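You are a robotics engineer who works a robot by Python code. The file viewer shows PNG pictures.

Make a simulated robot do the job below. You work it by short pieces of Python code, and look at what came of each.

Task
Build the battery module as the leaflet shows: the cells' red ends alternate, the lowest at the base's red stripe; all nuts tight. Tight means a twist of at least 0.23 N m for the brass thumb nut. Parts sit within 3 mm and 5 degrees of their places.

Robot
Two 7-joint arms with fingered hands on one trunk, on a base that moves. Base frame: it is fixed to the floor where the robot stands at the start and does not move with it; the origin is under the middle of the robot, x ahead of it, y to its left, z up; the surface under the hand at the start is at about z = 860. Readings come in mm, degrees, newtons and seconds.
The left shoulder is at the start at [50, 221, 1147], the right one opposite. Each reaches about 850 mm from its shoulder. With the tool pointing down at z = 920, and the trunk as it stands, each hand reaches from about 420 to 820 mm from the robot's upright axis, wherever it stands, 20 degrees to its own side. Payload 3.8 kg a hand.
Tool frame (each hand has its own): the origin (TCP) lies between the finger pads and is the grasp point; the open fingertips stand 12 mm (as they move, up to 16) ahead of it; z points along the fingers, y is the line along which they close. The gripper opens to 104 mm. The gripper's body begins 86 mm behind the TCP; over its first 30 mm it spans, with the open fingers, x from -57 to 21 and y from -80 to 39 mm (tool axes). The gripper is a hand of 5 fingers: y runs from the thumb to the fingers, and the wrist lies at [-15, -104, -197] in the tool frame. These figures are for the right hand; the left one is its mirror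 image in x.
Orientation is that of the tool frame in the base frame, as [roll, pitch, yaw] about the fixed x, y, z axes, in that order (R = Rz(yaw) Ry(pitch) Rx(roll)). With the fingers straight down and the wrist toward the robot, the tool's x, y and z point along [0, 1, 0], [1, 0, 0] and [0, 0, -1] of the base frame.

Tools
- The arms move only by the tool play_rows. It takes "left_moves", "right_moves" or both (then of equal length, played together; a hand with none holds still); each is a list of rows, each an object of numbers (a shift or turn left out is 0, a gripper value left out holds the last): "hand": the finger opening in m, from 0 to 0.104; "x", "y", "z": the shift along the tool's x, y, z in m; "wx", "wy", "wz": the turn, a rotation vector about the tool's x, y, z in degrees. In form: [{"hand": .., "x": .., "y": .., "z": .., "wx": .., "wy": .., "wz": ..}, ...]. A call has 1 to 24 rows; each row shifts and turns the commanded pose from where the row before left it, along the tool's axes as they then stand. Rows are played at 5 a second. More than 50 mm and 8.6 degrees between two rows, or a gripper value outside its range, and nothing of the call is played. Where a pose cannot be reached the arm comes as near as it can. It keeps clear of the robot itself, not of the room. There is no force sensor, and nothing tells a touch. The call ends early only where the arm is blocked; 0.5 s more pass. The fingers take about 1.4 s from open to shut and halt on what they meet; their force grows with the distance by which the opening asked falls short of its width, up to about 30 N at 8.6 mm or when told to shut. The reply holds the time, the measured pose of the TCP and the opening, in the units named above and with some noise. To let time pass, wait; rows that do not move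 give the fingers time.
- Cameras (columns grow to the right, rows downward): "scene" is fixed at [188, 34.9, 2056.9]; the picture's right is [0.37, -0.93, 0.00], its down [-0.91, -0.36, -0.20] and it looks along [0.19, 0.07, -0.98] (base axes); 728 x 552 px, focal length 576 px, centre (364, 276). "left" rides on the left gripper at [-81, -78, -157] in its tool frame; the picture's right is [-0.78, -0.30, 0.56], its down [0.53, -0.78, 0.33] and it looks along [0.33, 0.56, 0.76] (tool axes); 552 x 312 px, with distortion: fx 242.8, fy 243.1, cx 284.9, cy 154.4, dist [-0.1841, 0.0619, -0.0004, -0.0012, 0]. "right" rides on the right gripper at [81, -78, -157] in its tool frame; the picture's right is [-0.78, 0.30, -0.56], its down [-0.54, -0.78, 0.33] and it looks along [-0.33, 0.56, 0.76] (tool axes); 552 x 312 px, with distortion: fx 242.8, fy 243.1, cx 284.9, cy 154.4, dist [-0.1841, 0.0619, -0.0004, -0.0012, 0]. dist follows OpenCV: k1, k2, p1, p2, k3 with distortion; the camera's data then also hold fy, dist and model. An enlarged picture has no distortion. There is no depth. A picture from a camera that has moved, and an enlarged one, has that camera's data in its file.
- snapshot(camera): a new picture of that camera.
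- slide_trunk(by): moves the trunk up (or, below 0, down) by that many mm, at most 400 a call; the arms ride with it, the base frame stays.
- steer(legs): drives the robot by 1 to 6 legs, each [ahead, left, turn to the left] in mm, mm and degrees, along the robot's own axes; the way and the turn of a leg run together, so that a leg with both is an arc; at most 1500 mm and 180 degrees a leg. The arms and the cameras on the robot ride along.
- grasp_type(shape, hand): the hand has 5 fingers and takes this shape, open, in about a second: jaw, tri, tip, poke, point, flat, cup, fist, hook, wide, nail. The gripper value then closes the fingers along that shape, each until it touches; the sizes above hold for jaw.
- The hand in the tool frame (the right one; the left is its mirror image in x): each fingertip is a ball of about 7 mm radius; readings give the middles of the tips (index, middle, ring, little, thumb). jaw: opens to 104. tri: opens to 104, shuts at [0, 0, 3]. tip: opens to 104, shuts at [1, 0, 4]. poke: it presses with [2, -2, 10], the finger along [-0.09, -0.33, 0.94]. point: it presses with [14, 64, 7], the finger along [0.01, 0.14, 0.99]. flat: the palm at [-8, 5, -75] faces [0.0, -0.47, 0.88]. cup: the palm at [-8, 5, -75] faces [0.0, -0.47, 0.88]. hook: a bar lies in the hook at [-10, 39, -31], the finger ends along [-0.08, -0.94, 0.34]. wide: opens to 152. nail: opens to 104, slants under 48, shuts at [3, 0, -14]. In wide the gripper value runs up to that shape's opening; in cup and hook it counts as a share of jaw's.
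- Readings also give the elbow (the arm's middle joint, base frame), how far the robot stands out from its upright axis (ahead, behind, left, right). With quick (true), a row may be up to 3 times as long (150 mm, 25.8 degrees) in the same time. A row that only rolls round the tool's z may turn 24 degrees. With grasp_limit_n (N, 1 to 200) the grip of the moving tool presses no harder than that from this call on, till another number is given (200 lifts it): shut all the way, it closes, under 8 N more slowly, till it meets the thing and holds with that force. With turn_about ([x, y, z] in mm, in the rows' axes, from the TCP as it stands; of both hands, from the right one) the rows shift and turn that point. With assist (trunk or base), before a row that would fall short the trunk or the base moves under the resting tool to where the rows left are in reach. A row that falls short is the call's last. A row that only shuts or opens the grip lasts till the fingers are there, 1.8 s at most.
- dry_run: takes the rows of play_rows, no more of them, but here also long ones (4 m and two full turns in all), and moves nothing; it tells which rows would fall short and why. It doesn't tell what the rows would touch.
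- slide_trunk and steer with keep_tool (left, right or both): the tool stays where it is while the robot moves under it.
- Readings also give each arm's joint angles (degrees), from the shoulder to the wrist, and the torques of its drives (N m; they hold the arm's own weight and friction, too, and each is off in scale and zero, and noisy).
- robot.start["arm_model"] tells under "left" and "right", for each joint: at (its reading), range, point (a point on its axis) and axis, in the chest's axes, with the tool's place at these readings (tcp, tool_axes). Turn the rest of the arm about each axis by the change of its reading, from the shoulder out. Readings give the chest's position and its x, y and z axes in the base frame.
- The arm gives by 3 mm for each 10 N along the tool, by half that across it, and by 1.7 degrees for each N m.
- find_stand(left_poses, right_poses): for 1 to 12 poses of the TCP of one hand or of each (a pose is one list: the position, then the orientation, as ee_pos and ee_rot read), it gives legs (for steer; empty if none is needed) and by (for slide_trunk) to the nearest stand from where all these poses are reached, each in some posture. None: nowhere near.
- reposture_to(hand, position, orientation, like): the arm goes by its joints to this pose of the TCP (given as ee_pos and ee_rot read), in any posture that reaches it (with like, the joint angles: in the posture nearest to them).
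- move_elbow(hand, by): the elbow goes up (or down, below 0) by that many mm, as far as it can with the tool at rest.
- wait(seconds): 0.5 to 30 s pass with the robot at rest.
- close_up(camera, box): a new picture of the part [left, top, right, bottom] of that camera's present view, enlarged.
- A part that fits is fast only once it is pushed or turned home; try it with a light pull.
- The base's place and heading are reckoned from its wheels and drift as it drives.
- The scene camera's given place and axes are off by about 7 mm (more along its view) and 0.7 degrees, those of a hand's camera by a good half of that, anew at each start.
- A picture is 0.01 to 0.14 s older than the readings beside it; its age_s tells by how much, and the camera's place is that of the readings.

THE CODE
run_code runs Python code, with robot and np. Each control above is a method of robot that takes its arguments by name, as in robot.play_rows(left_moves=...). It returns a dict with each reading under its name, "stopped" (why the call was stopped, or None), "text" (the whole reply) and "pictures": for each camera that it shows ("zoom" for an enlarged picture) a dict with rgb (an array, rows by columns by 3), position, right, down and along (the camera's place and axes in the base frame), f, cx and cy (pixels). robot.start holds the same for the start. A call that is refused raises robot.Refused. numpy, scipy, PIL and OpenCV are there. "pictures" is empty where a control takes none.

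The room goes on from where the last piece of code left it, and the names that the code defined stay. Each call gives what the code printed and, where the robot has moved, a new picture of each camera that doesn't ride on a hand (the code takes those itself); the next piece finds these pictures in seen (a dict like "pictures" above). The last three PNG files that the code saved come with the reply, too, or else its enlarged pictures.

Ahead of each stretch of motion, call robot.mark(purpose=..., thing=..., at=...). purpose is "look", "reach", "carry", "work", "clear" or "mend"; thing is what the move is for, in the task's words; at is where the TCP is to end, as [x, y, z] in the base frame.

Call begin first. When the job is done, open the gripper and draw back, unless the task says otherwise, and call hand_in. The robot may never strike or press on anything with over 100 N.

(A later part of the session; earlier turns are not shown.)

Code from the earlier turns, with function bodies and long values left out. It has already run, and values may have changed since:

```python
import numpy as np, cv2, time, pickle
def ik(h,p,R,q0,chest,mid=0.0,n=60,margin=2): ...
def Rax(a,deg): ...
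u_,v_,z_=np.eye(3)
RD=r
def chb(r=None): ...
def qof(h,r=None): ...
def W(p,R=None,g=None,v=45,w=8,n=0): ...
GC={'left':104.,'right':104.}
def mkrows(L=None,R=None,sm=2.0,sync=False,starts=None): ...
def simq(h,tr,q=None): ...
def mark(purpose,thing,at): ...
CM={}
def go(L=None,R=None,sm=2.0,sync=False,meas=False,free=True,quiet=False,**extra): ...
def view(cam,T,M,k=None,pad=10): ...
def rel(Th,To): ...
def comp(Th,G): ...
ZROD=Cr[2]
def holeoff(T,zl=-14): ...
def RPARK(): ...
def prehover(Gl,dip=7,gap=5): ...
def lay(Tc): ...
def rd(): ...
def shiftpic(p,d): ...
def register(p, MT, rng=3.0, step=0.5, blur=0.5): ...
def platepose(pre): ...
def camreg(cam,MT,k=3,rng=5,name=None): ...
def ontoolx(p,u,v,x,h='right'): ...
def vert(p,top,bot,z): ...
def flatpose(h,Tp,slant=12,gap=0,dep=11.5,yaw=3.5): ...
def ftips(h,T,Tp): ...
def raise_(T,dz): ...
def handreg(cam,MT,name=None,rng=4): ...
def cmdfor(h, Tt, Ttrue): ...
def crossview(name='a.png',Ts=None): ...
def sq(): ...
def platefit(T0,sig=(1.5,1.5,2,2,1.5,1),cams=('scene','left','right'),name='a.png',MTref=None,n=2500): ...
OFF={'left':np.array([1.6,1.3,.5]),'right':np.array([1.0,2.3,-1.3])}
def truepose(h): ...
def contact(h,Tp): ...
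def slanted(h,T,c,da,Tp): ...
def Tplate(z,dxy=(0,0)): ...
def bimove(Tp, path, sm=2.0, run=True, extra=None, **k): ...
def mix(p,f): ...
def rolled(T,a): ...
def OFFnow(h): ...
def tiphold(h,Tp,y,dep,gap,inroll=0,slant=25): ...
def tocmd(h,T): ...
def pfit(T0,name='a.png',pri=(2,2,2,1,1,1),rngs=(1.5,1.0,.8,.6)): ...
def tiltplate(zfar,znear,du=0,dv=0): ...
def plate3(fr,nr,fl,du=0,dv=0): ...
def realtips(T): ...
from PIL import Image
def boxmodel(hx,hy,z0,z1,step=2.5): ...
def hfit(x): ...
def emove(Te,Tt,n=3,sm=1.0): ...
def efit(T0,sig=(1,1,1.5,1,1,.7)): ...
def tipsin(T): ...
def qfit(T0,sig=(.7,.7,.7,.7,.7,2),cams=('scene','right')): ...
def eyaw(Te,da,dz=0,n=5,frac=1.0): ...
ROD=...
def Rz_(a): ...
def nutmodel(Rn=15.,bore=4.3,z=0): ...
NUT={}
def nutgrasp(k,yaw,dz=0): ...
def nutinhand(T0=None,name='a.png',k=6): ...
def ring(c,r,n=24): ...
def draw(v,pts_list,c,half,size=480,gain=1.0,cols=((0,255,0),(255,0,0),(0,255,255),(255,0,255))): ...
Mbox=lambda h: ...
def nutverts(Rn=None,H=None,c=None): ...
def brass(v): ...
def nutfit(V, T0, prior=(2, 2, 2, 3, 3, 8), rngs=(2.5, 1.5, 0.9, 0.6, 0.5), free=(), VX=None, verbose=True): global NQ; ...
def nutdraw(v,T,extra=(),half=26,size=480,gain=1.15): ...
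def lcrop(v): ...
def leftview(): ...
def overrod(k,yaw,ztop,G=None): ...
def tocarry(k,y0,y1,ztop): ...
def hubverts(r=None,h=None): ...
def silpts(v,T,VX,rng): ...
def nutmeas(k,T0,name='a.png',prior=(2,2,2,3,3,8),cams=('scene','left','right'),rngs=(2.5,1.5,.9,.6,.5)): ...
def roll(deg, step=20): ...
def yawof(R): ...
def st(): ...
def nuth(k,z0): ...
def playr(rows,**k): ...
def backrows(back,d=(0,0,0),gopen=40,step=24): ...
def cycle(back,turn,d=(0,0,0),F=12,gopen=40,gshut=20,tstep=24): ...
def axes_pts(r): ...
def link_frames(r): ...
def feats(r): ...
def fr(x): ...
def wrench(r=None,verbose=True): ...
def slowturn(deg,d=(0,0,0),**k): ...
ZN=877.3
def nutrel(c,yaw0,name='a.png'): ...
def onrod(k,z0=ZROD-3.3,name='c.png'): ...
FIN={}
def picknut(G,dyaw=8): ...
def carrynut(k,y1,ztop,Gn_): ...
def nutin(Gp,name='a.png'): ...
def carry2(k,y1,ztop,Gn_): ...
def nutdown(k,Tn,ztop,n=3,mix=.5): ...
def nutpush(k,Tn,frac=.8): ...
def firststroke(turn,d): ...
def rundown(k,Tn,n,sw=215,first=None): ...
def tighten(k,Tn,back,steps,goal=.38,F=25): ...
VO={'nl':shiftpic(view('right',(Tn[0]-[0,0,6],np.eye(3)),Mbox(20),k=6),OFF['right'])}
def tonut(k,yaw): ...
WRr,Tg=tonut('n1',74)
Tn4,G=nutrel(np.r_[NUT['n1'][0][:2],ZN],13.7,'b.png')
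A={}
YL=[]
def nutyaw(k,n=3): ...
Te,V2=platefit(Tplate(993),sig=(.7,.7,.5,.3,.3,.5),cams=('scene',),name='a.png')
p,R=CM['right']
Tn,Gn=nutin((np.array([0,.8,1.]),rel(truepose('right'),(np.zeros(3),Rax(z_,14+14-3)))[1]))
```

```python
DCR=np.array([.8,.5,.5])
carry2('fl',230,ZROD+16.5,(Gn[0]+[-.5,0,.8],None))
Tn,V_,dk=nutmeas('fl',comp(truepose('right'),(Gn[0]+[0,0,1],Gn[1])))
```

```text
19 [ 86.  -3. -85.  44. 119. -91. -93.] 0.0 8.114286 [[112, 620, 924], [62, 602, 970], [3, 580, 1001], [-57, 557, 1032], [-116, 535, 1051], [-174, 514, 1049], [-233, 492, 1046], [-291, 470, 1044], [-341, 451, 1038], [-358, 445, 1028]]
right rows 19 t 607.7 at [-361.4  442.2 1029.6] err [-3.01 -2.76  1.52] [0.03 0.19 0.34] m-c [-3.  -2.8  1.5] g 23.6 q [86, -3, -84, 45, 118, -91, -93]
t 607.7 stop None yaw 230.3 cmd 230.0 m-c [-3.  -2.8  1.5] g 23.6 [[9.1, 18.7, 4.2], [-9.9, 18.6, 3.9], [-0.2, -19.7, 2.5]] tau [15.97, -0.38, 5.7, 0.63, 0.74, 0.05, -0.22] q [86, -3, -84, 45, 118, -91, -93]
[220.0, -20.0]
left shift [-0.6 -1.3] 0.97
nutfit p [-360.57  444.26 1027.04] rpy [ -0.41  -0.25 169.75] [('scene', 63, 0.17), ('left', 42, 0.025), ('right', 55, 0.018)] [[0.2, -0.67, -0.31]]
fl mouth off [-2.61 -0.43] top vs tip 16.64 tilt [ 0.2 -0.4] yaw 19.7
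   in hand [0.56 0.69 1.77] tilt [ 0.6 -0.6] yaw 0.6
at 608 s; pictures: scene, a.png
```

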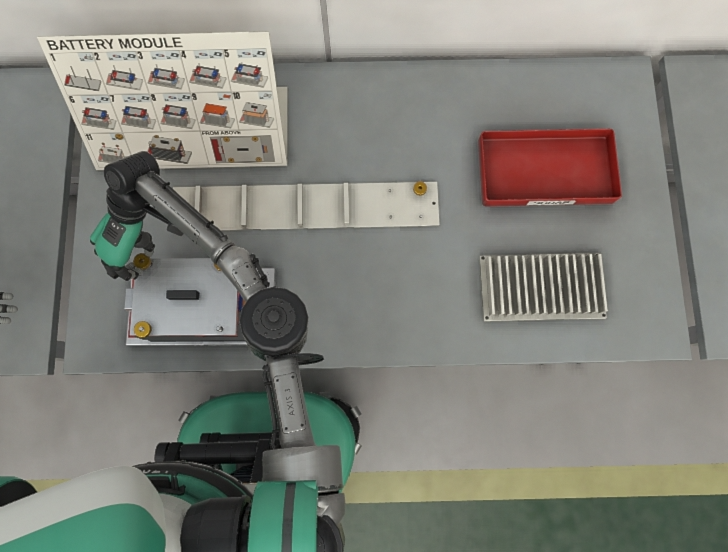

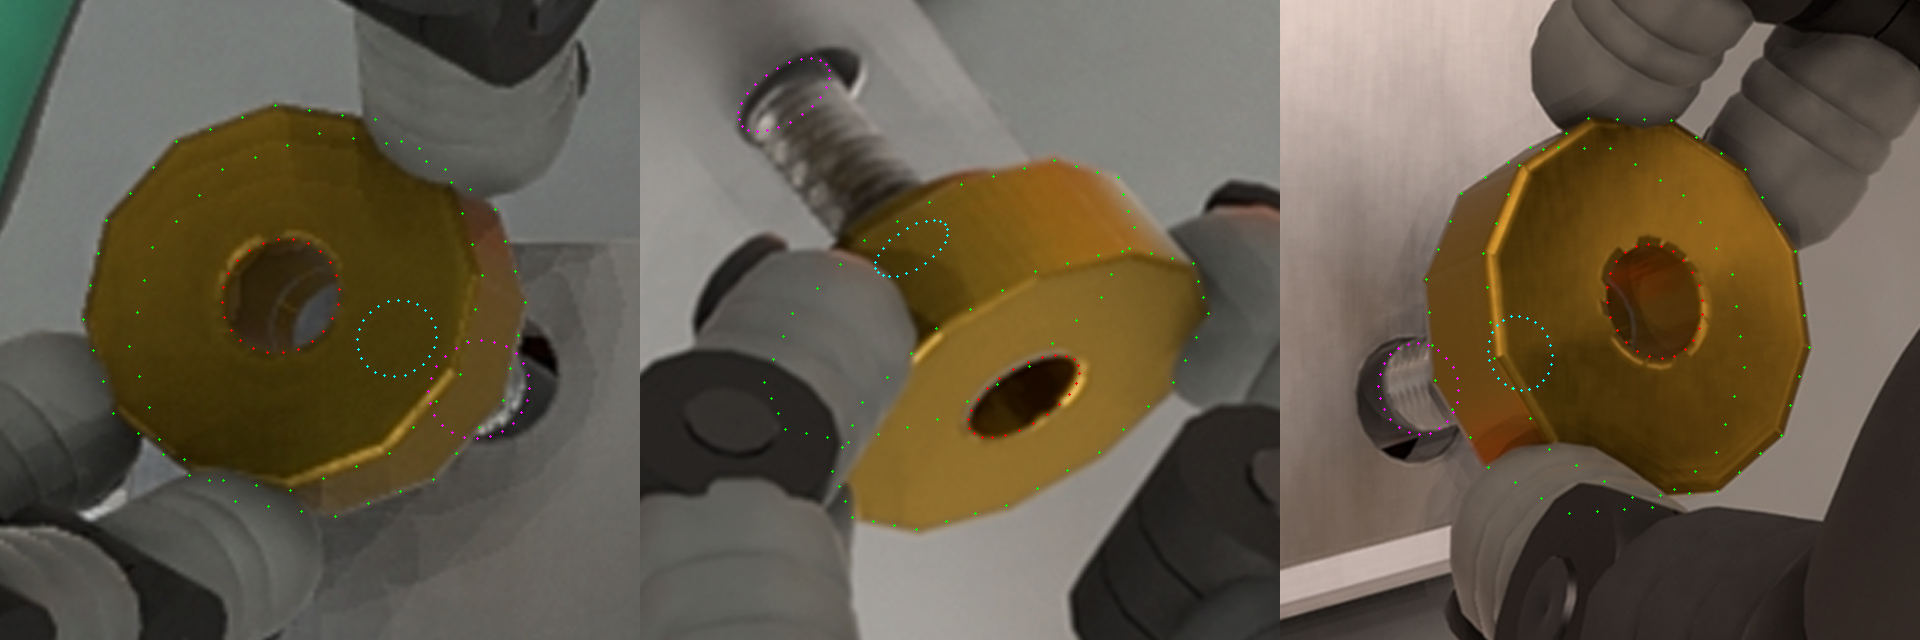

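```python
Tn,V_,dk=nutdown('fl',Tn,15.,n=2)
off=np.linalg.norm((Tn[0]-12*Tn[1][:,2])[:2]-ROD['fl'])
if off<1.6:
    Tn,V_,dk=nutpush('fl',Tn)
```

```text
right rows 3 t 608.8 at [-356.7  442.2 1028.4] err [-0.88 -3.22  1.96] [0.05 0.07 0.24] m-c [-0.9 -3.2  2. ] g 23.2 q [86, -2, -84, 45, 118, -91, -93]
t 608.8 stop None yaw 230.2 cmd 230.0 m-c [-0.9 -3.2  2. ] g 23.2 [[8.9, 18.0, 3.9], [-9.9, 18.6, 3.9], [-0.2, -19.7, 2.5]] tau [15.67, -0.61, 5.87, 0.28, 0.8, -0.01, -0.18] q [86, -2, -84, 45, 118, -91, -93]
608.8 F [ 0.   0.1 -0.3] T [ 0.02  0.02 -0.  ] twist -0.00 +- 0.05 e [ 0.27 -0.53  0.05 -0.08  0.01 -0.04  0.02]
left shift [-0.7 -1.3] 0.97
nutfit p [-356.88  445.47 1026.02] rpy [ -0.5    0.05 168.55] [('scene', 63, 0.176), ('left', 39, 0.035), ('right', 53, 0.016)] [[0.88, -1.61, -0.06]]
fl mouth off [1.16 0.78] top vs tip 15.62 tilt [-0.1 -0.5] yaw 18.6
   in hand [0.1  0.7  1.38] tilt [ 0.4 -0.2] yaw 1.5
right rows 7 t 610.7 at [-358.2  441.5 1013. ] err [-1.4  -3.27  3.3 ] [0.07 0.13 0.3 ] m-c [-1.4 -3.3  3.3] g 23.6 q [84, -3, -84, 45, 117, -91, -94]
t 610.7 stop None yaw 230.3 cmd 230.0 m-c [-1.4 -3.3  3.3] g 23.6 [[8.9, 18.0, 3.9], [-9.9, 18.6, 3.9], [0.2, -20.3, 2.6]] tau [13.4, 0.2, 4.64, 0.48, 0.28, 0.41, -0.27] q [84, -3, -84, 45, 117, -91, -94]
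610.7 F [-1.2 -0.   4.7] T [ 0.02 -0.01  0.02] twist 0.02 +- 0.05 e [-1.98  0.45 -1.11  0.01 -0.51  0.39 -0.07]
left shift [-0.9 -1.2] 0.96
nutfit p [-357.96  444.74 1012.54] rpy [  0.42  -0.11 168.16] [('scene', 67, 0.161), ('left', 44, 0.087), ('right', 53, 0.018)] [[0.43, -1.13, -0.48]]
fl mouth off [-0.01 -0.16] top vs tip 2.13 tilt [0.2 0.4] yaw 18.2
   in hand [-0.2   0.49 -0.11] tilt [0.7 0.2] yaw 2.3
at 611 s; pictures: scene, a.png
```

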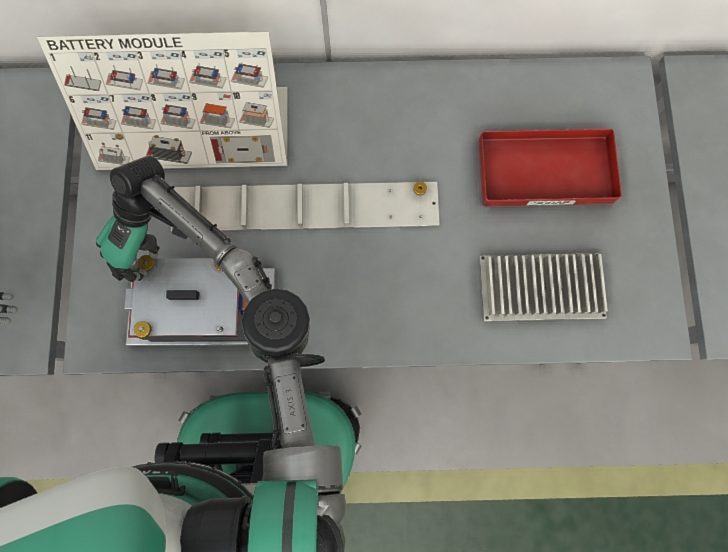

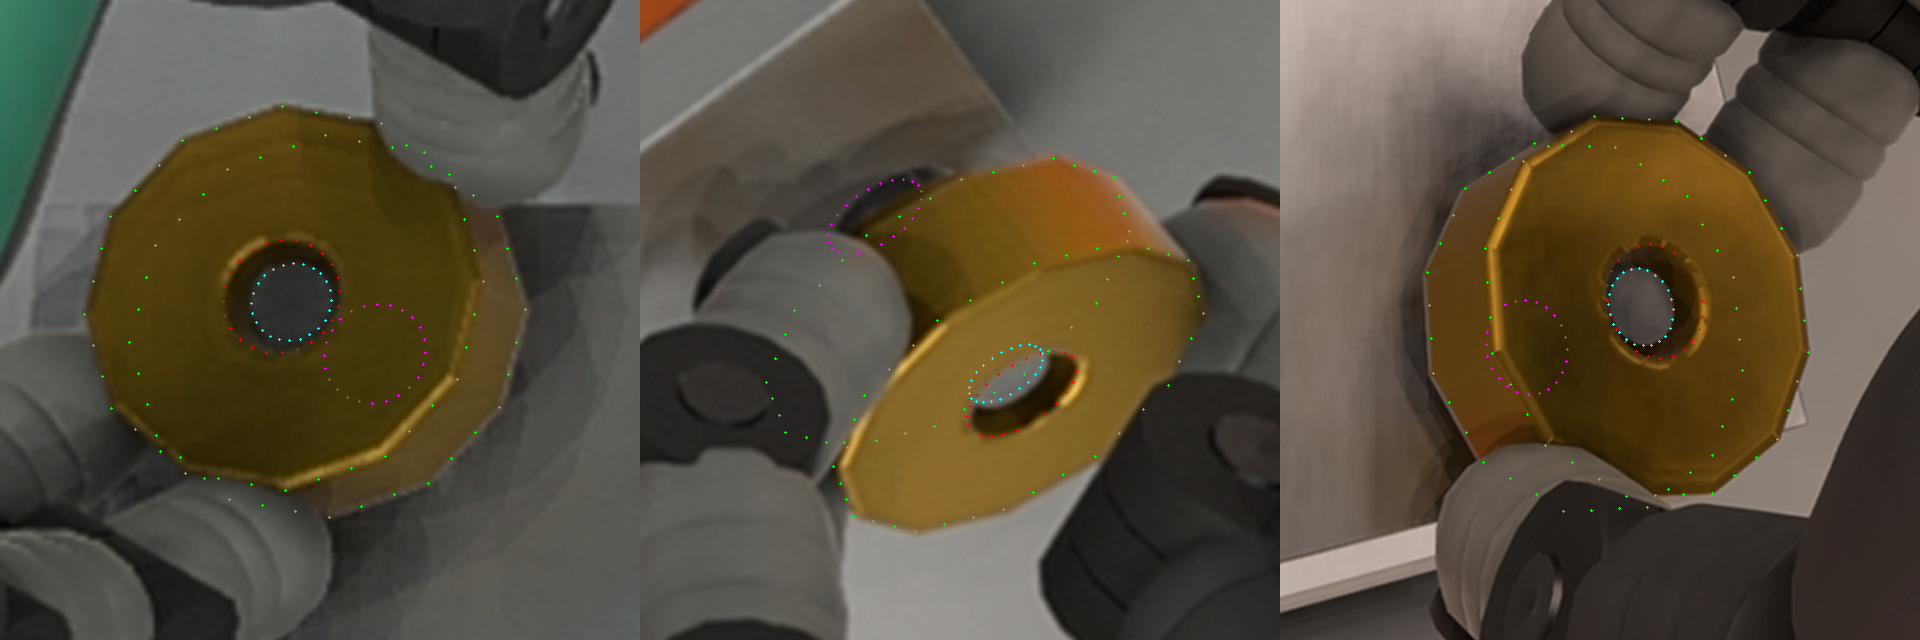

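```python
IMS=[]
firststroke(200,(-1.4,-.5,1.0))
Tn=nuth('fl',ZROD+1.3); print(RD["right joints allow a turn about the tool's z of"])
for k in('nl',): nutyaw(k,1)
```

```text
t 613.8 stop None yaw 30.3 cmd 30.0 m-c [-0.7 -2.5  2.6] g 22.8 [[8.9, 18.0, 3.9], [-8.8, 19.1, 4.0], [0.3, -19.5, 2.7]] tau [12.91, -0.29, 6.08, -0.9, -0.43, -0.32, -0.19] q [87, -12, -94, 66, 61, -112, 134]
613.8 F [ 0.8 -0.   0.8] T [ 0.04 -0.05  0.05] twist 0.05 +- 0.05 e [-0.3  -0.16  0.04 -0.52  0.04  0.16  0.01]
left shift [-0.7 -1.2] 0.97
top vs tip 1.58 [('left', 36, 0.11)] | yaw 19.7 inhand [-0.9  0.2 -0.1] yaw 10.5 tcp-nut [-0.6  0.7 -0.1] [('right', 56, 0.018)]
[30.0, -210.0]
nl 613.8 [9.4] [('scene', 68, 0.107)]
at 614 s; pictures: scene, a.png
```

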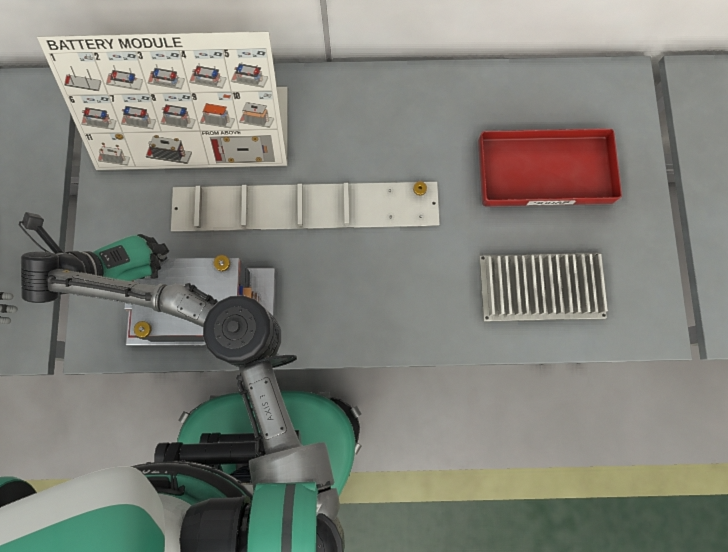

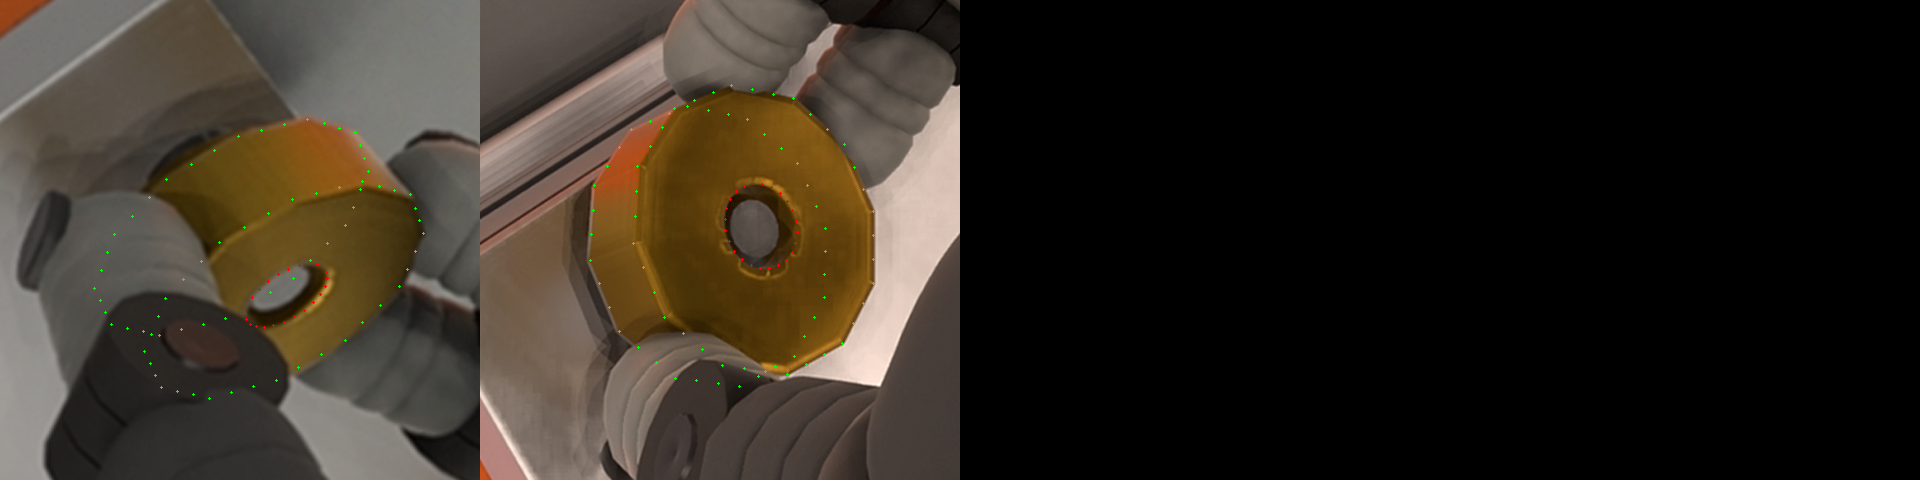

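```python
IMS=[]
Tn=rundown('fl',Tn,6,sw=205)
for k in('nl','fr'): nutyaw(k,1)
```

```text
t 620.9 stop None yaw 30.1 cmd 30.0 m-c [-0.6 -1.   0.4] g 23.2 [[8.1, 17.6, 4.1], [-8.8, 19.1, 4.0], [1.5, -20.0, 1.8]] tau [13.49, -0.94, 6.1, -0.25, -0.46, -0.84, -0.24] q [86, -12, -92, 66, 58, -114, 133]
620.9 F [-1.2  0.3 -1.3] T [-0.02 -0.01 -0.  ] twist -0.00 +- 0.05 e [ 0.31 -0.52  0.09 -0.15  0.02 -0.36 -0.04]
left shift [-0.1 -2.7] 0.98
top vs tip 0.80 [('left', 35, 0.05)] | yaw 26.3 inhand [-0.5 -0.4 -1.2] yaw 3.8 tcp-nut [ 0.1  0.7 -1.2] [('right', 57, 0.011)]
t 628.2 stop None yaw 30.3 cmd 30.0 m-c [-1.4 -2.2  1.2] g 21.4 [[9.9, 18.8, 3.6], [-8.8, 16.8, 4.5], [0.1, -18.8, 3.9]] tau [13.04, -0.82, 6.27, -0.75, -0.54, -0.15, -0.15] q [87, -12, -94, 66, 60, -112, 133]
628.2 F [ 1.6 -0.6  0.5] T [ 0.02 -0.04  0.05] twist 0.05 +- 0.05 e [-0.16 -0.57  0.25 -0.45 -0.07  0.33  0.05]
left shift [-1.4 -1.8] 0.98
top vs tip 0.17 [('left', 35, 0.057)] | yaw 6.9 inhand [ 0.4 -0.4 -1.3] yaw 23.4 tcp-nut [ 0.5 -0.1 -1.3] [('right', 57, 0.014)]
t 635.7 stop None yaw 30.2 cmd 30.0 m-c [-0.7 -1.2  1.3] g 22.6 [[9.1, 16.9, 4.1], [-9.2, 17.8, 3.2], [0.8, -19.9, 2.1]] tau [13.73, -1.36, 6.63, -0.4, -0.17, -0.64, -0.27] q [88, -12, -96, 66, 63, -111, 134]
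635.7 F [-1.3 -1.4 -2. ] T [ 0.01 -0.04  0.02] twist 0.02 +- 0.05 e [ 0.52 -1.38  0.63  0.18  0.3  -0.15 -0.07]
left shift [ 0.9 -1.5] 0.98
top vs tip -0.52 [('left', 32, 0.064)] | yaw 13.8 inhand [-0.  -0.9 -0.5] yaw 16.4 tcp-nut [ 0.8  0.5 -0.5] [('right', 57, 0.015)]
t 643.2 stop None yaw 30.1 cmd 30.0 m-c [ 0.8 -2.6  1.5] g 20.6 [[8.9, 17.9, 4.4], [-8.8, 17.5, 4.5], [0.8, -19.9, 2.1]] tau [13.4, -2.37, 6.86, 0.21, -0.3, 0.33, -0.1] q [86, -11, -92, 66, 58, -113, 134]
643.2 F [ 2.2 -3.3  0.1] T [ 0.02 -0.03  0.11] twist 0.11 +- 0.05 e [ 0.22 -1.93  0.82  0.31  0.17  0.8   0.1 ]
left shift [ 0.8 -1.8] 0.97
top vs tip -1.38 [('left', 36, 0.053)] | yaw 20.1 inhand [ 1.   0.2 -0.7] yaw 10.0 tcp-nut [ 0.4 -1.  -0.7] [('right', 57, 0.021)]
t 650.6 stop None yaw 30.1 cmd 30.0 m-c [ 0.1 -1.7  0.6] g 23.4 [[9.1, 16.9, 4.3], [-9.1, 18.7, 3.8], [0.8, -19.9, 2.1]] tau [12.58, -1.12, 6.44, 0.03, -0.19, -0.34, -0.24] q [86, -12, -94, 65, 60, -112, 133]
650.6 F [-0.4 -1.5 -0.2] T [ 0.03 -0.02  0.02] twist 0.02 +- 0.05 e [-0.63 -0.82  0.46  0.31  0.29  0.15 -0.04]
left shift [-1.3 -2.1] 0.98
top vs tip -2.08 [('left', 37, 0.058)] | yaw 28.0 inhand [-0.6 -0.1 -0.6] yaw 2.1 tcp-nut [-0.2  0.6 -0.6] [('right', 55, 0.012)]
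t 657.6 stop None yaw 30.1 cmd 30.0 m-c [-1.6 -2.5  0.2] g 23.9 [[8.1, 17.3, 3.8], [-8.5, 18.1, 2.8], [-1.0, -19.9, 2.0]] tau [12.93, 0.44, 5.93, -1.33, -0.64, -0.52, -0.17] q [88, -12, -96, 65, 62, -111, 134]
657.6 F [0.8 1.1 0.4] T [ 0.03 -0.05  0.04] twist 0.04 +- 0.05 e [-0.29  0.48 -0.07 -0.8  -0.17 -0.03  0.03]
left shift [-1.2 -2.2] 0.98
top vs tip -2.76 [('left', 36, 0.082)] | yaw 6.0 inhand [-0.   0.3 -1.3] yaw 24.0 tcp-nut [-0.3 -0.1 -1.3] [('right', 57, 0.02)]
nl 657.6 [9.75] [('scene', 68, 0.106)]
fr 657.6 [13.27] [('scene', 66, 0.053)]
at 658 s; pictures: scene, a.png
```

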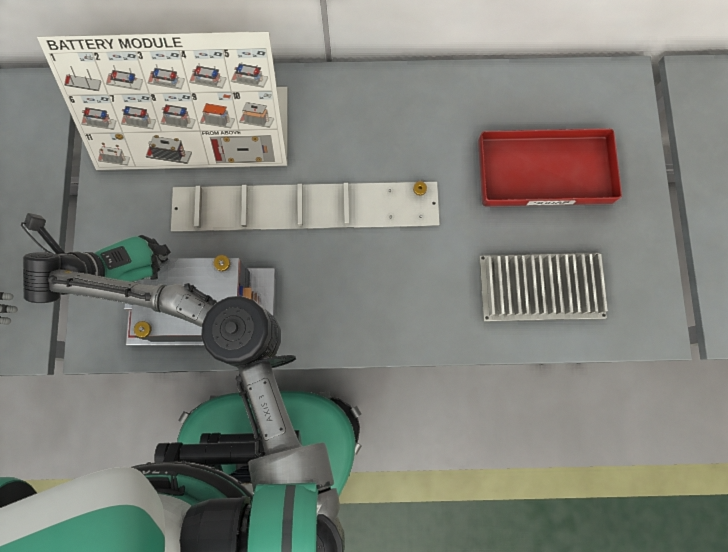

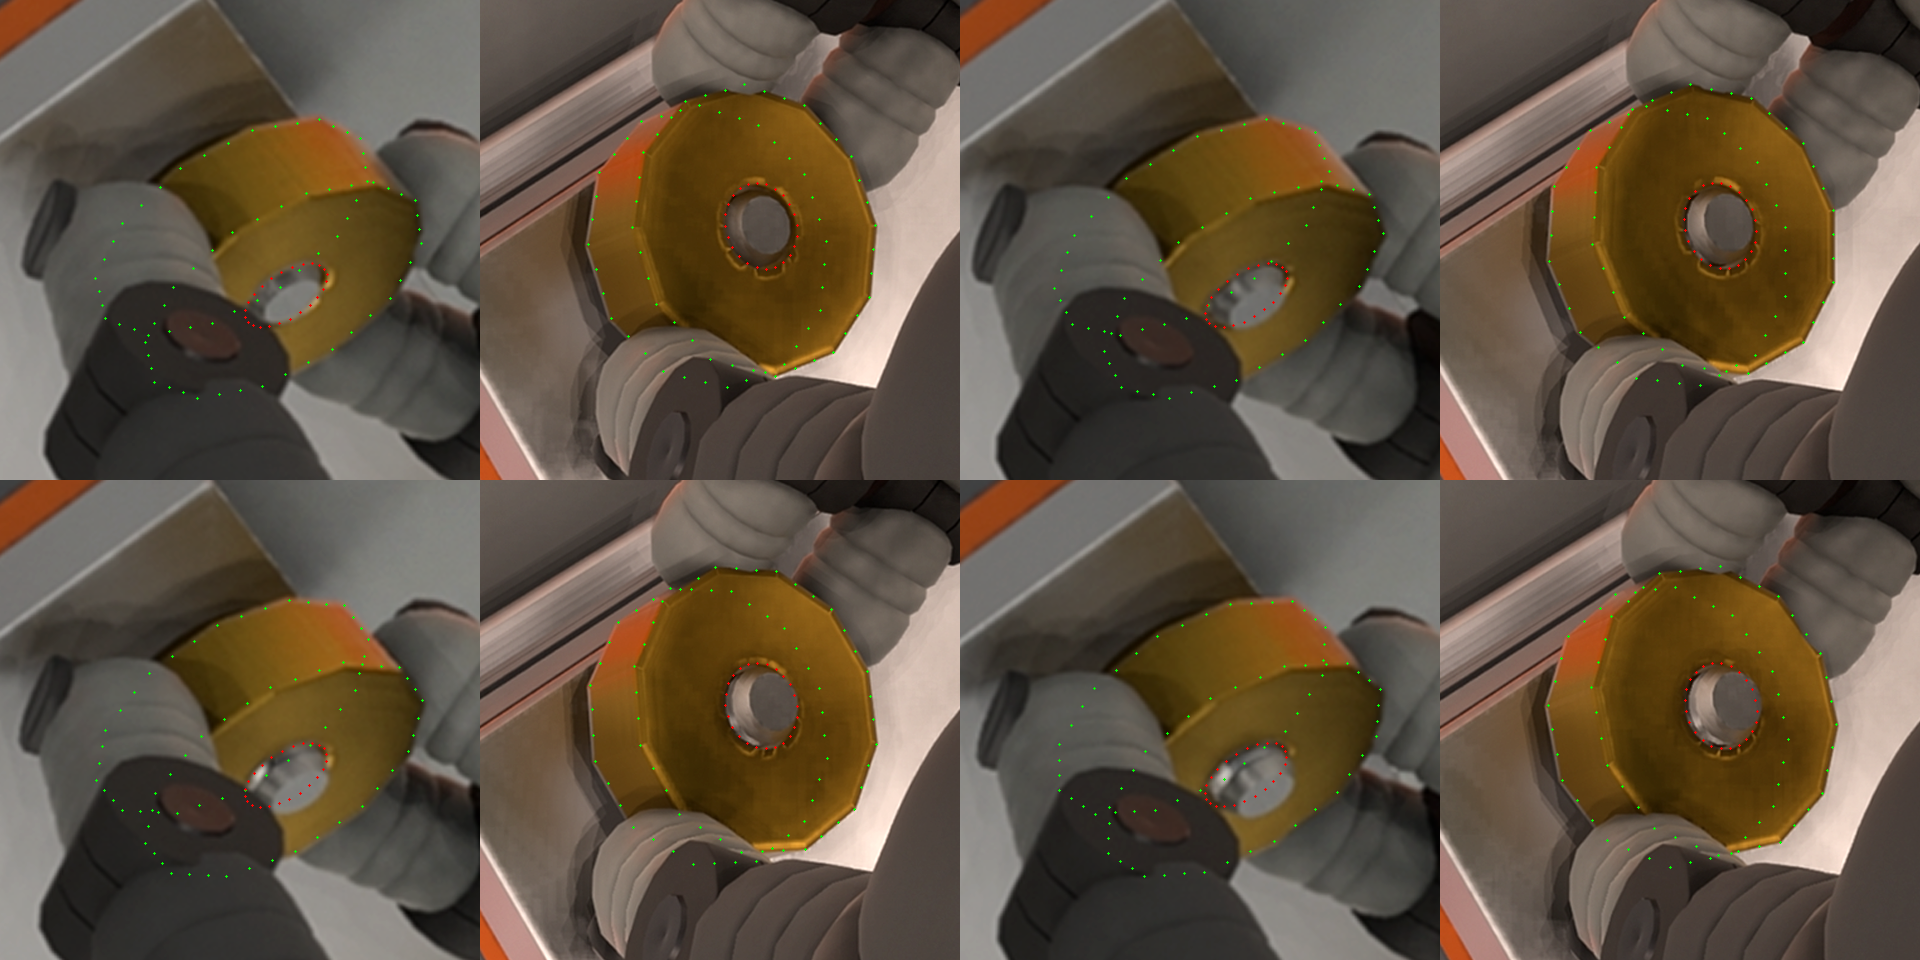

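```python
def tighten(k,Tn,back,steps,goal=.42,F=25):
    d=np.r_[np.clip(-DTCP[:2]*.3,-.6,.6),np.clip(-.9-DTCP[2],-.8,.8)]
    playr(backrows(back,d)+[{'hand':.016}]+roll(steps[0],18 if steps[0]>60 else 14),grasp_limit_n=F); w=wrench(); Tn=nuth(k,Tn[0][2]-.3*(steps[0]>60))
    for a in steps[1:]:
        if w[5]>goal: break
        playr(roll(a if w[5]<.28 else min(a,17),14)); w=wrench(); Tn=nuth(k,Tn[0][2]-.05)
    return Tn,w
IMS=[]
Tn,w=tighten('fl',Tn,205,[130,25,25,25])
```

```text
t 664.1 stop None yaw 104.9 cmd 105.0 m-c [-1.6 -1.6  0.5] g 19.3 [[7.7, 16.5, 3.6], [-8.7, 16.4, 4.0], [0.3, -18.9, 3.4]] tau [13.27, 1.53, 7.73, -2.22, -0.79, 0.04, -0.21] q [98, 13, -104, 100, 56, -67, 83]
664.1 F [-0.7  1.3  0.1] T [0.05 0.   0.02] twist 0.02 +- 0.05 e [ 0.07  0.43 -0.03 -0.9  -0.15 -0.14 -0.01]
left shift [-0.5 -2.7] 0.98
top vs tip -3.28 [('left', 44, 0.069)] | yaw 28.3 inhand [-1.3 -1.3 -0.3] yaw 16.6 tcp-nut [-1.6  0.9 -0.3] [('right', 44, 0.017)]
t 665.1 stop None yaw 80.4 cmd 80.0 m-c [-2.3 -1.1  0.4] g 20.4 [[8.6, 14.5, 2.4], [-7.6, 18.2, 3.7], [-3.4, -19.3, 3.0]] tau [13.42, 1.7, 7.3, -1.89, -0.57, -0.92, -0.16] q [96, 5, -102, 93, 56, -84, 103]
665.1 F [-2.9 -0.4 -1.9] T [ 0.03 -0.04  0.22] twist 0.22 +- 0.05 e [ 0.25  0.65 -0.08 -0.67  0.12 -0.81  0.04]
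left shift [-0.5 -1.6] 0.98
top vs tip -3.34 [('left', 36, 0.063)] | yaw 11.7 inhand [-1.7 -0.3 -0. ] yaw 8.7 tcp-nut [-1.6  0.6 -0. ] [('right', 54, 0.016)]
t 666.2 stop None yaw 55.1 cmd 55.0 m-c [-2.1 -0.5  1.4] g 19.7 [[9.4, 14.8, 3.5], [-8.1, 19.1, 4.8], [-3.4, -19.3, 3.0]] tau [12.61, 0.71, 6.99, -1.0, -0.17, -1.42, -0.16] q [91, -3, -98, 81, 57, -100, 120]
666.2 F [-4.4 -0.6 -2.5] T [ 0.02 -0.04  0.29] twist 0.29 +- 0.05 e [-0.58  0.27  0.11 -0.24  0.44 -1.1   0.04]
left shift [-0.7 -1.5] 0.98
top vs tip -3.44 [('left', 37, 0.058)] | yaw 23.1 inhand [-2.5 -0.9  0.2] yaw 2.0 tcp-nut [-1.5  2.2  0.3] [('right', 52, 0.017)]
t 667.2 stop None yaw 38.2 cmd 38.0 m-c [-1.3 -0.2  1.2] g 19.4 [[9.5, 15.3, 4.2], [-8.7, 17.7, 3.7], [-0.9, -19.1, 3.3]] tau [11.62, -0.24, 5.84, -0.43, 0.21, -1.29, -0.08] q [87, -9, -95, 71, 58, -109, 129]
667.2 F [-4.1 -0.4  0.6] T [-0.01 -0.02  0.38] twist 0.38 +- 0.05 e [-1.6  -0.16 -0.51 -0.04  0.74 -0.86  0.12]
left shift [-0.4 -1.6] 0.98
top vs tip -3.45 [('left', 40, 0.135)] | yaw 12.2 inhand [-2.2 -0.3  0.7] yaw 26.0 tcp-nut [-1.1  1.9  0.7] [('right', 49, 0.014)]
at 667 s; pictures: scene, a.png
```

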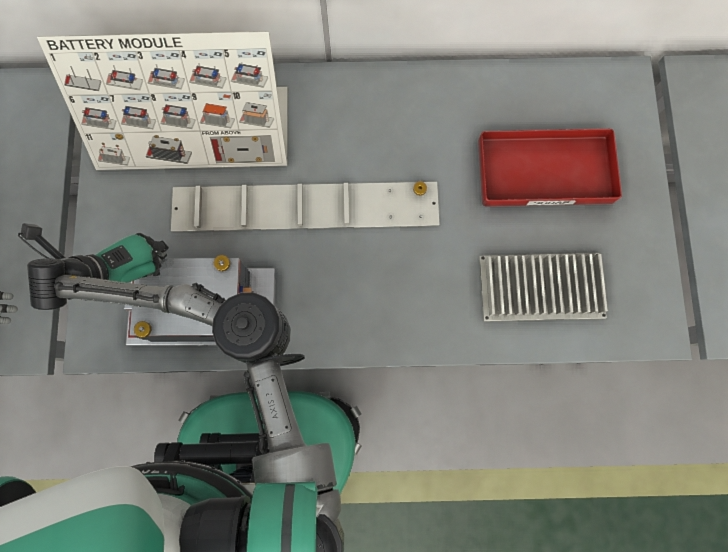

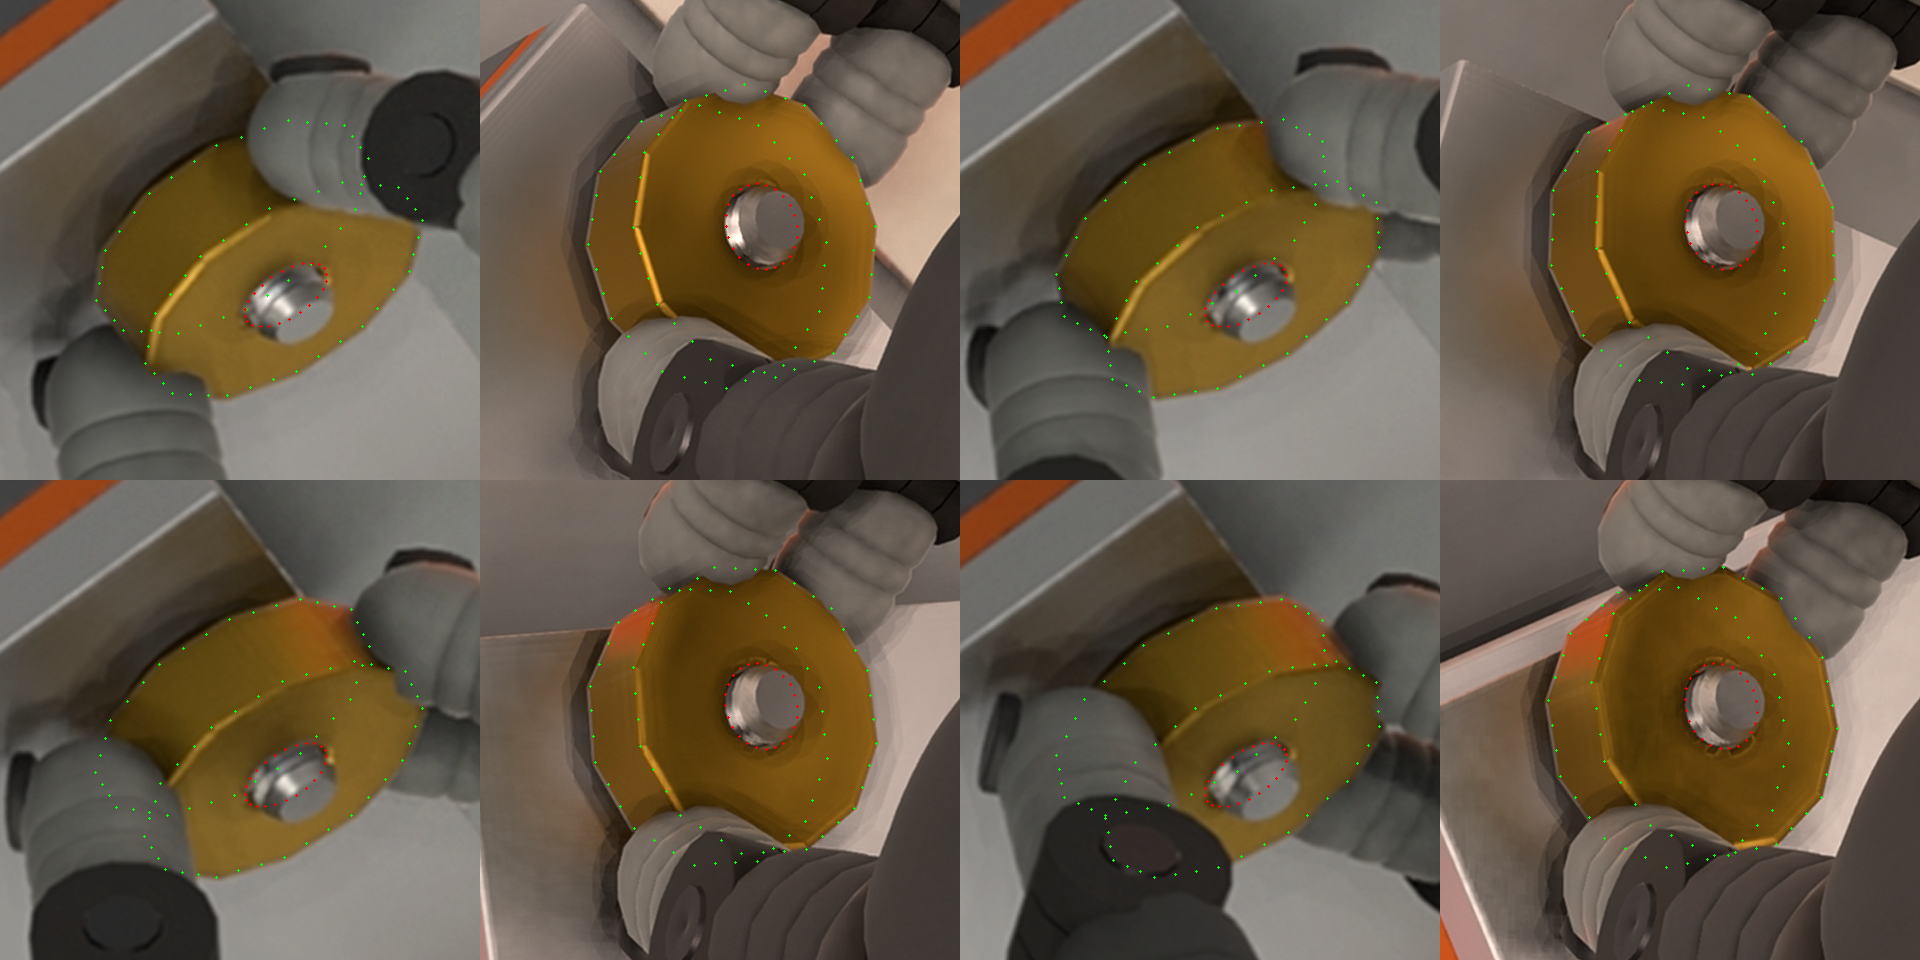

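```python
IMS=[]
playr(backrows(87,(1.4,-.9,-.5))+[{'hand':.016}]+roll(24,12),grasp_limit_n=25); w=wrench(); Tn=nuth('fl',Tn[0][2])
for a in(14,14):
    if w[5]>.46: break
    playr(roll(a,14)); w=wrench(); Tn=nuth('fl',Tn[0][2])
```

```text
t 671.5 stop None yaw 101.4 cmd 101.0 m-c [-4.  -2.2  0.9] g 20.3 [[9.3, 14.7, 3.4], [-8.1, 19.4, 4.2], [-1.0, -18.0, 2.3]] tau [12.56, 3.18, 6.39, -1.37, -0.58, -1.59, -0.24] q [90, 14, -97, 100, 50, -75, 83]
671.5 F [-6.6 -2.4 -0.5] T [-0.04 -0.04  0.32] twist 0.32 +- 0.05 e [-0.56  2.67 -1.5  -0.98  0.1  -1.78 -0.04]
left shift [-0.5 -1.6] 0.96
top vs tip -3.38 [('left', 38, 0.042)] | yaw 11.9 inhand [-2.3  1.1  0.4] yaw 29.4 tcp-nut [-2.1 -1.5  0.4] [('right', 47, 0.018)]
t 672.5 stop None yaw 87.6 cmd 87.0 m-c [-5.2 -2.4  1.6] g 20.7 [[9.3, 14.7, 3.4], [-9.3, 19.7, 4.4], [-2.2, -17.8, 1.9]] tau [12.0, 4.54, 5.82, -1.56, -0.11, -2.56, -0.26] q [89, 9, -96, 96, 49, -85, 94]
672.5 F [-10.5  -2.6  -1.4] T [ 0.03 -0.01  0.46] twist 0.46 +- 0.05 e [-1.11  4.14 -1.85 -1.23  0.6  -2.58 -0.06]
left shift [ 0.1 -3.1] 0.96
top vs tip -3.22 [('left', 39, 0.052)] | yaw 10.3 inhand [-3.1  0.8  0. ] yaw 17.2 tcp-nut [-3.1 -0.7  0.1] [('right', 49, 0.019)]
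at 672 s; pictures: scene, a.png
```

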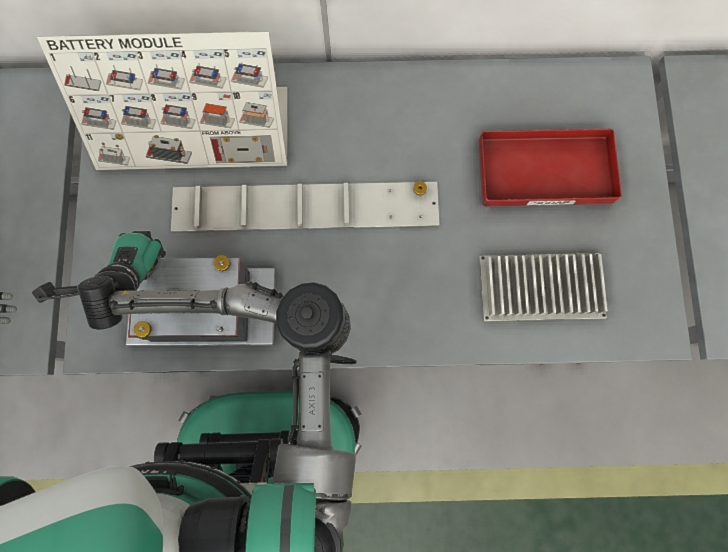

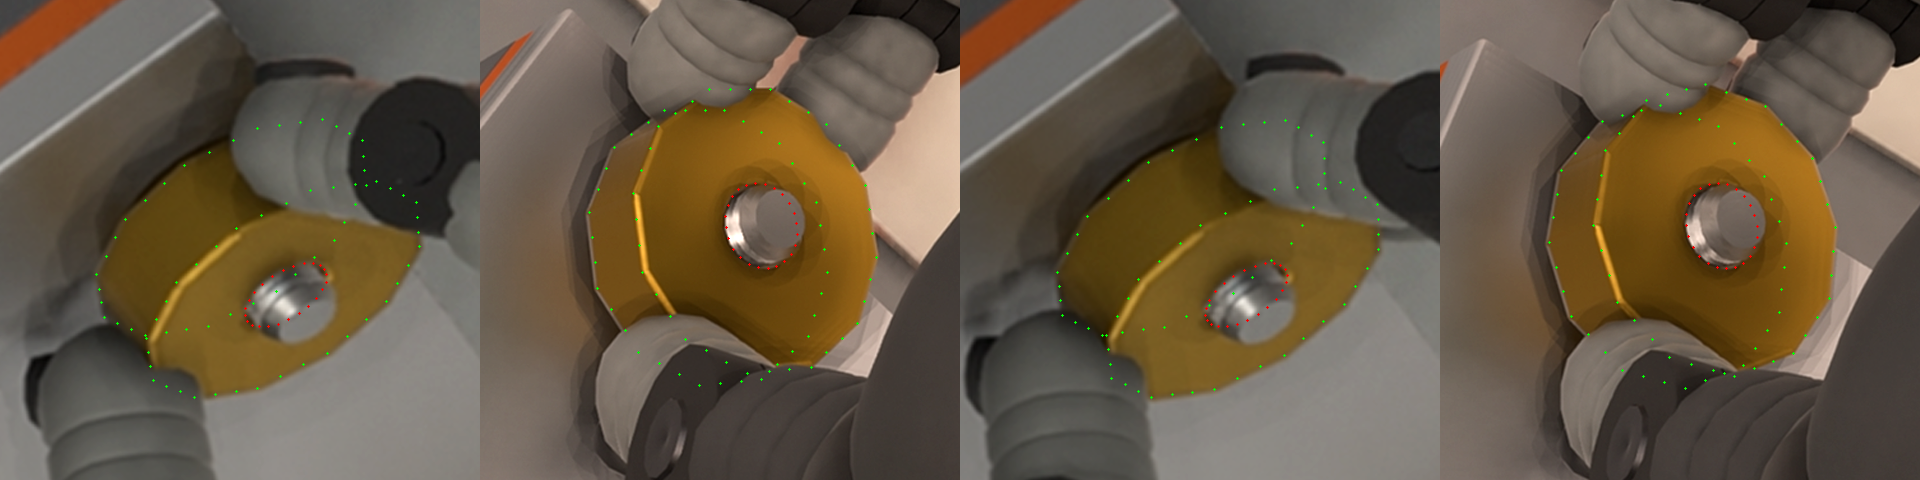

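```python
mark('clear','brass thumb nut',CM['right'][0]+[0,0,22])
playr([{'hand':.042}]); wrench()
VO['fl']=shiftpic(view('right',(Tn[0]-[0,0,6],np.eye(3)),Mbox(20),k=6),OFF['right'])
WRr,Tg=tonut('n2',74.6)
mark('reach','brass thumb nut',Tg[0])
go(None,WRr,sm=1.5,free=False); st()
Tn4,G=nutrel(np.r_[NUT['n2'][0][:2],ZN],14.6,'b.png')
A={}
for k in('fr','nl','fl'): FIN[k],A[k]=onrod(k,name=None); nutyaw(k,2)
Image.fromarray(np.hstack([a[:,600:] for a in A.values()])).save('a.png')
```

```text
t 674.0 stop None yaw 86.9 cmd 87.0 m-c [-0.3 -1.7  0.8] g 43.0 [[8.9, 28.6, 3.5], [-8.7, 27.8, 3.7], [-0.3, -29.2, 3.4]] tau [13.24, -0.25, 7.67, -0.52, -0.65, 0.1, -0.23] q [89, 9, -96, 96, 49, -85, 94]
674.0 F [0.4 0.1 0.2] T [ 0.03 -0.02 -0.03] twist -0.03 +- 0.05 e [ 0.14 -0.59  0.02 -0.2   0.05  0.08 -0.03]
18 [ 78.  49. -96.  54.  72. -37.  34.] 0.0 1.318726 [[-357, 443, 1010], [-357, 443, 1020], [-347, 446, 1034], [-313, 458, 1048], [-270, 472, 1049], [-227, 486, 1047], [-184, 501, 1046], [-141, 515, 1045], [-99, 529, 1037], [-58, 542, 1022], [-17, 556, 1006]]
right rows 18 t 678.0 at [174.8 618.9 901.7] err [-1.94 -2.16  1.53] [ 0.06 -0.16  0.09] m-c [-1.9 -2.2  1.5] g 43.1 q [76, 50, -94, 55, 70, -38, 34]
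t 678.0 stop None yaw 74.7 cmd 74.6 m-c [-1.9 -2.2  1.5] g 43.1 [[9.1, 27.1, 4.2], [-8.7, 29.3, 3.9], [-0.7, -30.3, 3.2]] tau [14.24, 3.33, 6.11, -0.81, -0.24, 0.84, -0.15] q [76, 50, -94, 55, 70, -38, 34]
nutfit p [176.93 624.58 876.55] rpy [ 0.01 -0.08 14.89] [('right', 63, 0.016)] []
in hand [-0.14  3.48 23.88]
left shift [ 0.3 -3. ] 0.98
fr off [ 0.03  0.07 -3.11] yaw 12.9 [('scene', 66, 0.053), ('left', 34, 0.06)]
fr 678.0 [13.14 13.07] [('scene', 66, 0.033)]
left shift [ 0.3 -3. ] 0.98
nl off [-0.04 -0.2  -3.29] yaw 10.3 [('scene', 69, 0.098), ('left', 55, 0.063)]
nl 678.0 [9.67 9.71] [('scene', 68, 0.096)]
left shift [ 0.3 -3. ] 0.98
fl off [ 0.07  0.03 -3.25] yaw 10.8 [('scene', 73, 0.093), ('left', 47, 0.035)]
fl 678.0 [10.64 10.18] [('scene', 72, 0.108)]
at 678 s; pictures: scene, b.png, a.png
```

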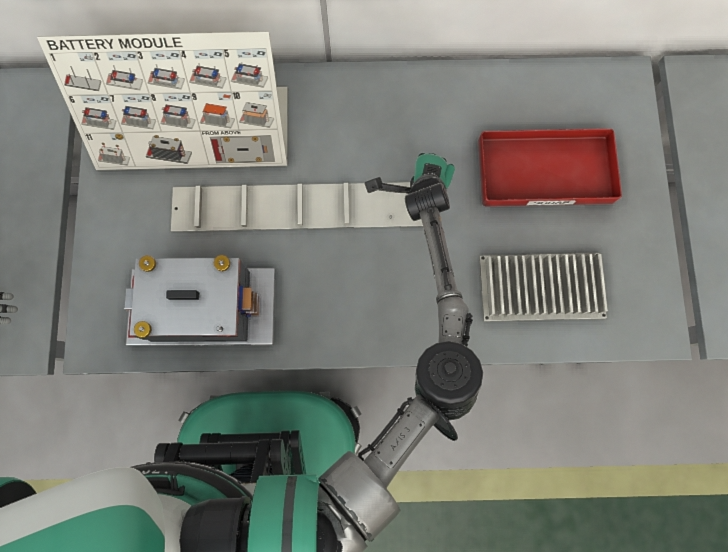

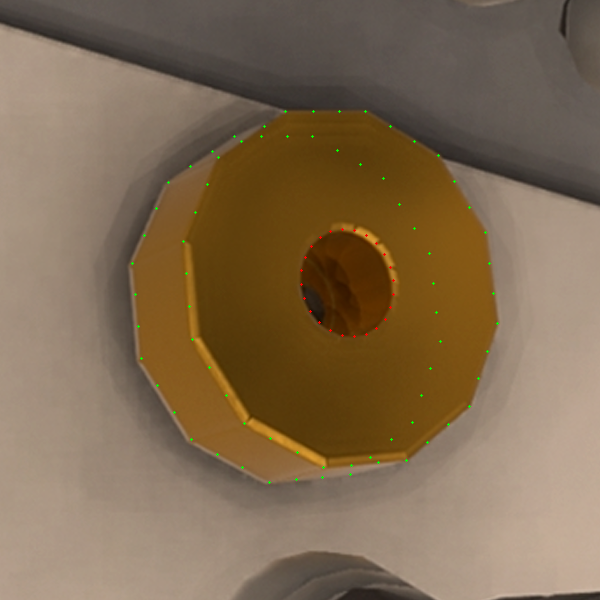

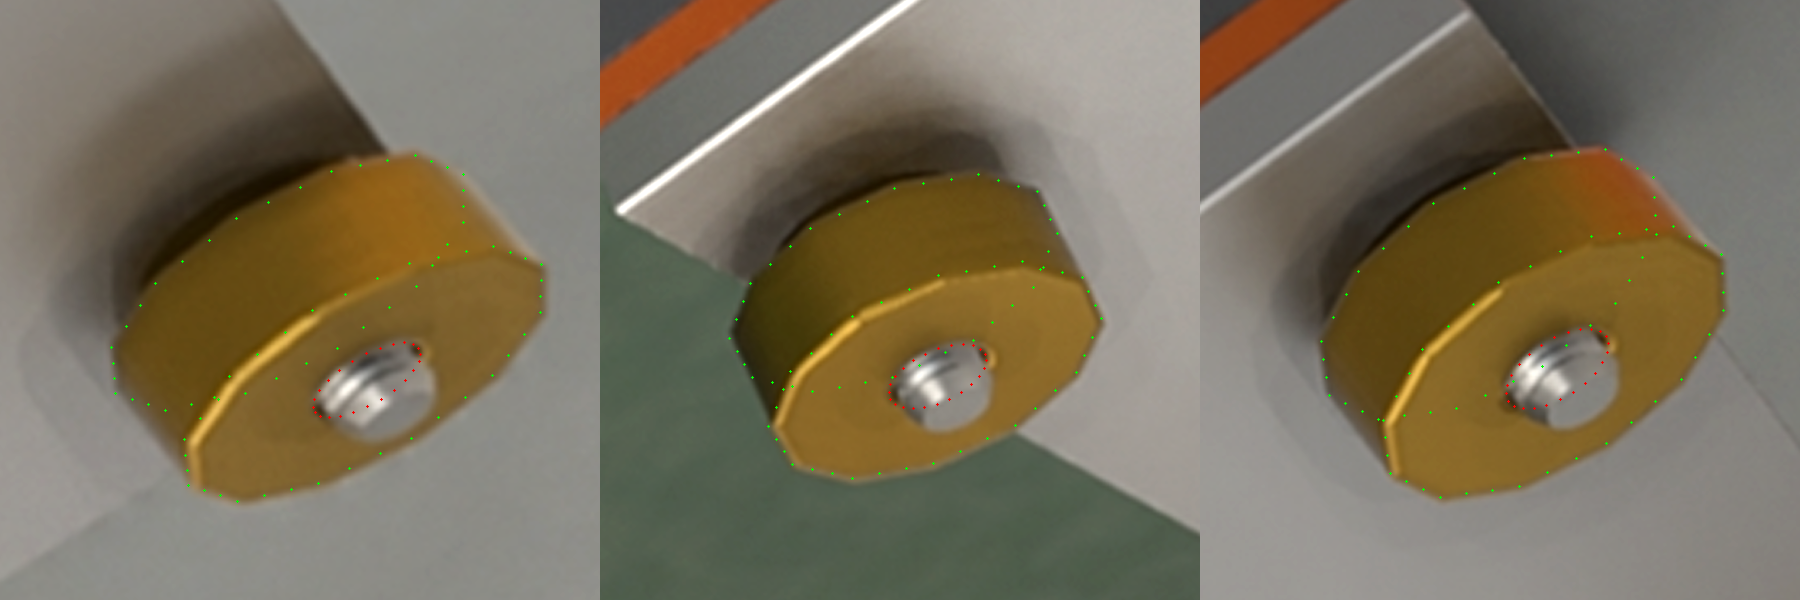

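```python
st(); print(CM['right'][0].round(1),GC)
Tn4,G=nutrel(np.r_[NUT['n2'][0][:2],ZN],14.6,'a.png')
```

```text
t 678.0 stop None yaw 74.7 cmd 74.6 m-c [-1.9 -2.2  1.5] g 43.1 [[9.1, 27.1, 4.2], [-8.7, 29.3, 3.9], [-0.7, -30.3, 3.2]] tau [14.24, 3.33, 6.11, -0.81, -0.24, 0.84, -0.15] q [76, 50, -94, 55, 70, -38, 34]
[176.8 621.1 900.2] {'left': 104, 'right': 44.0}
nutfit p [176.91 624.56 876.6 ] rpy [ 0.04 -0.05 14.94] [('right', 63, 0.017)] []
in hand [-0.12  3.46 23.83]
at 678 s; pictures: a.png
```

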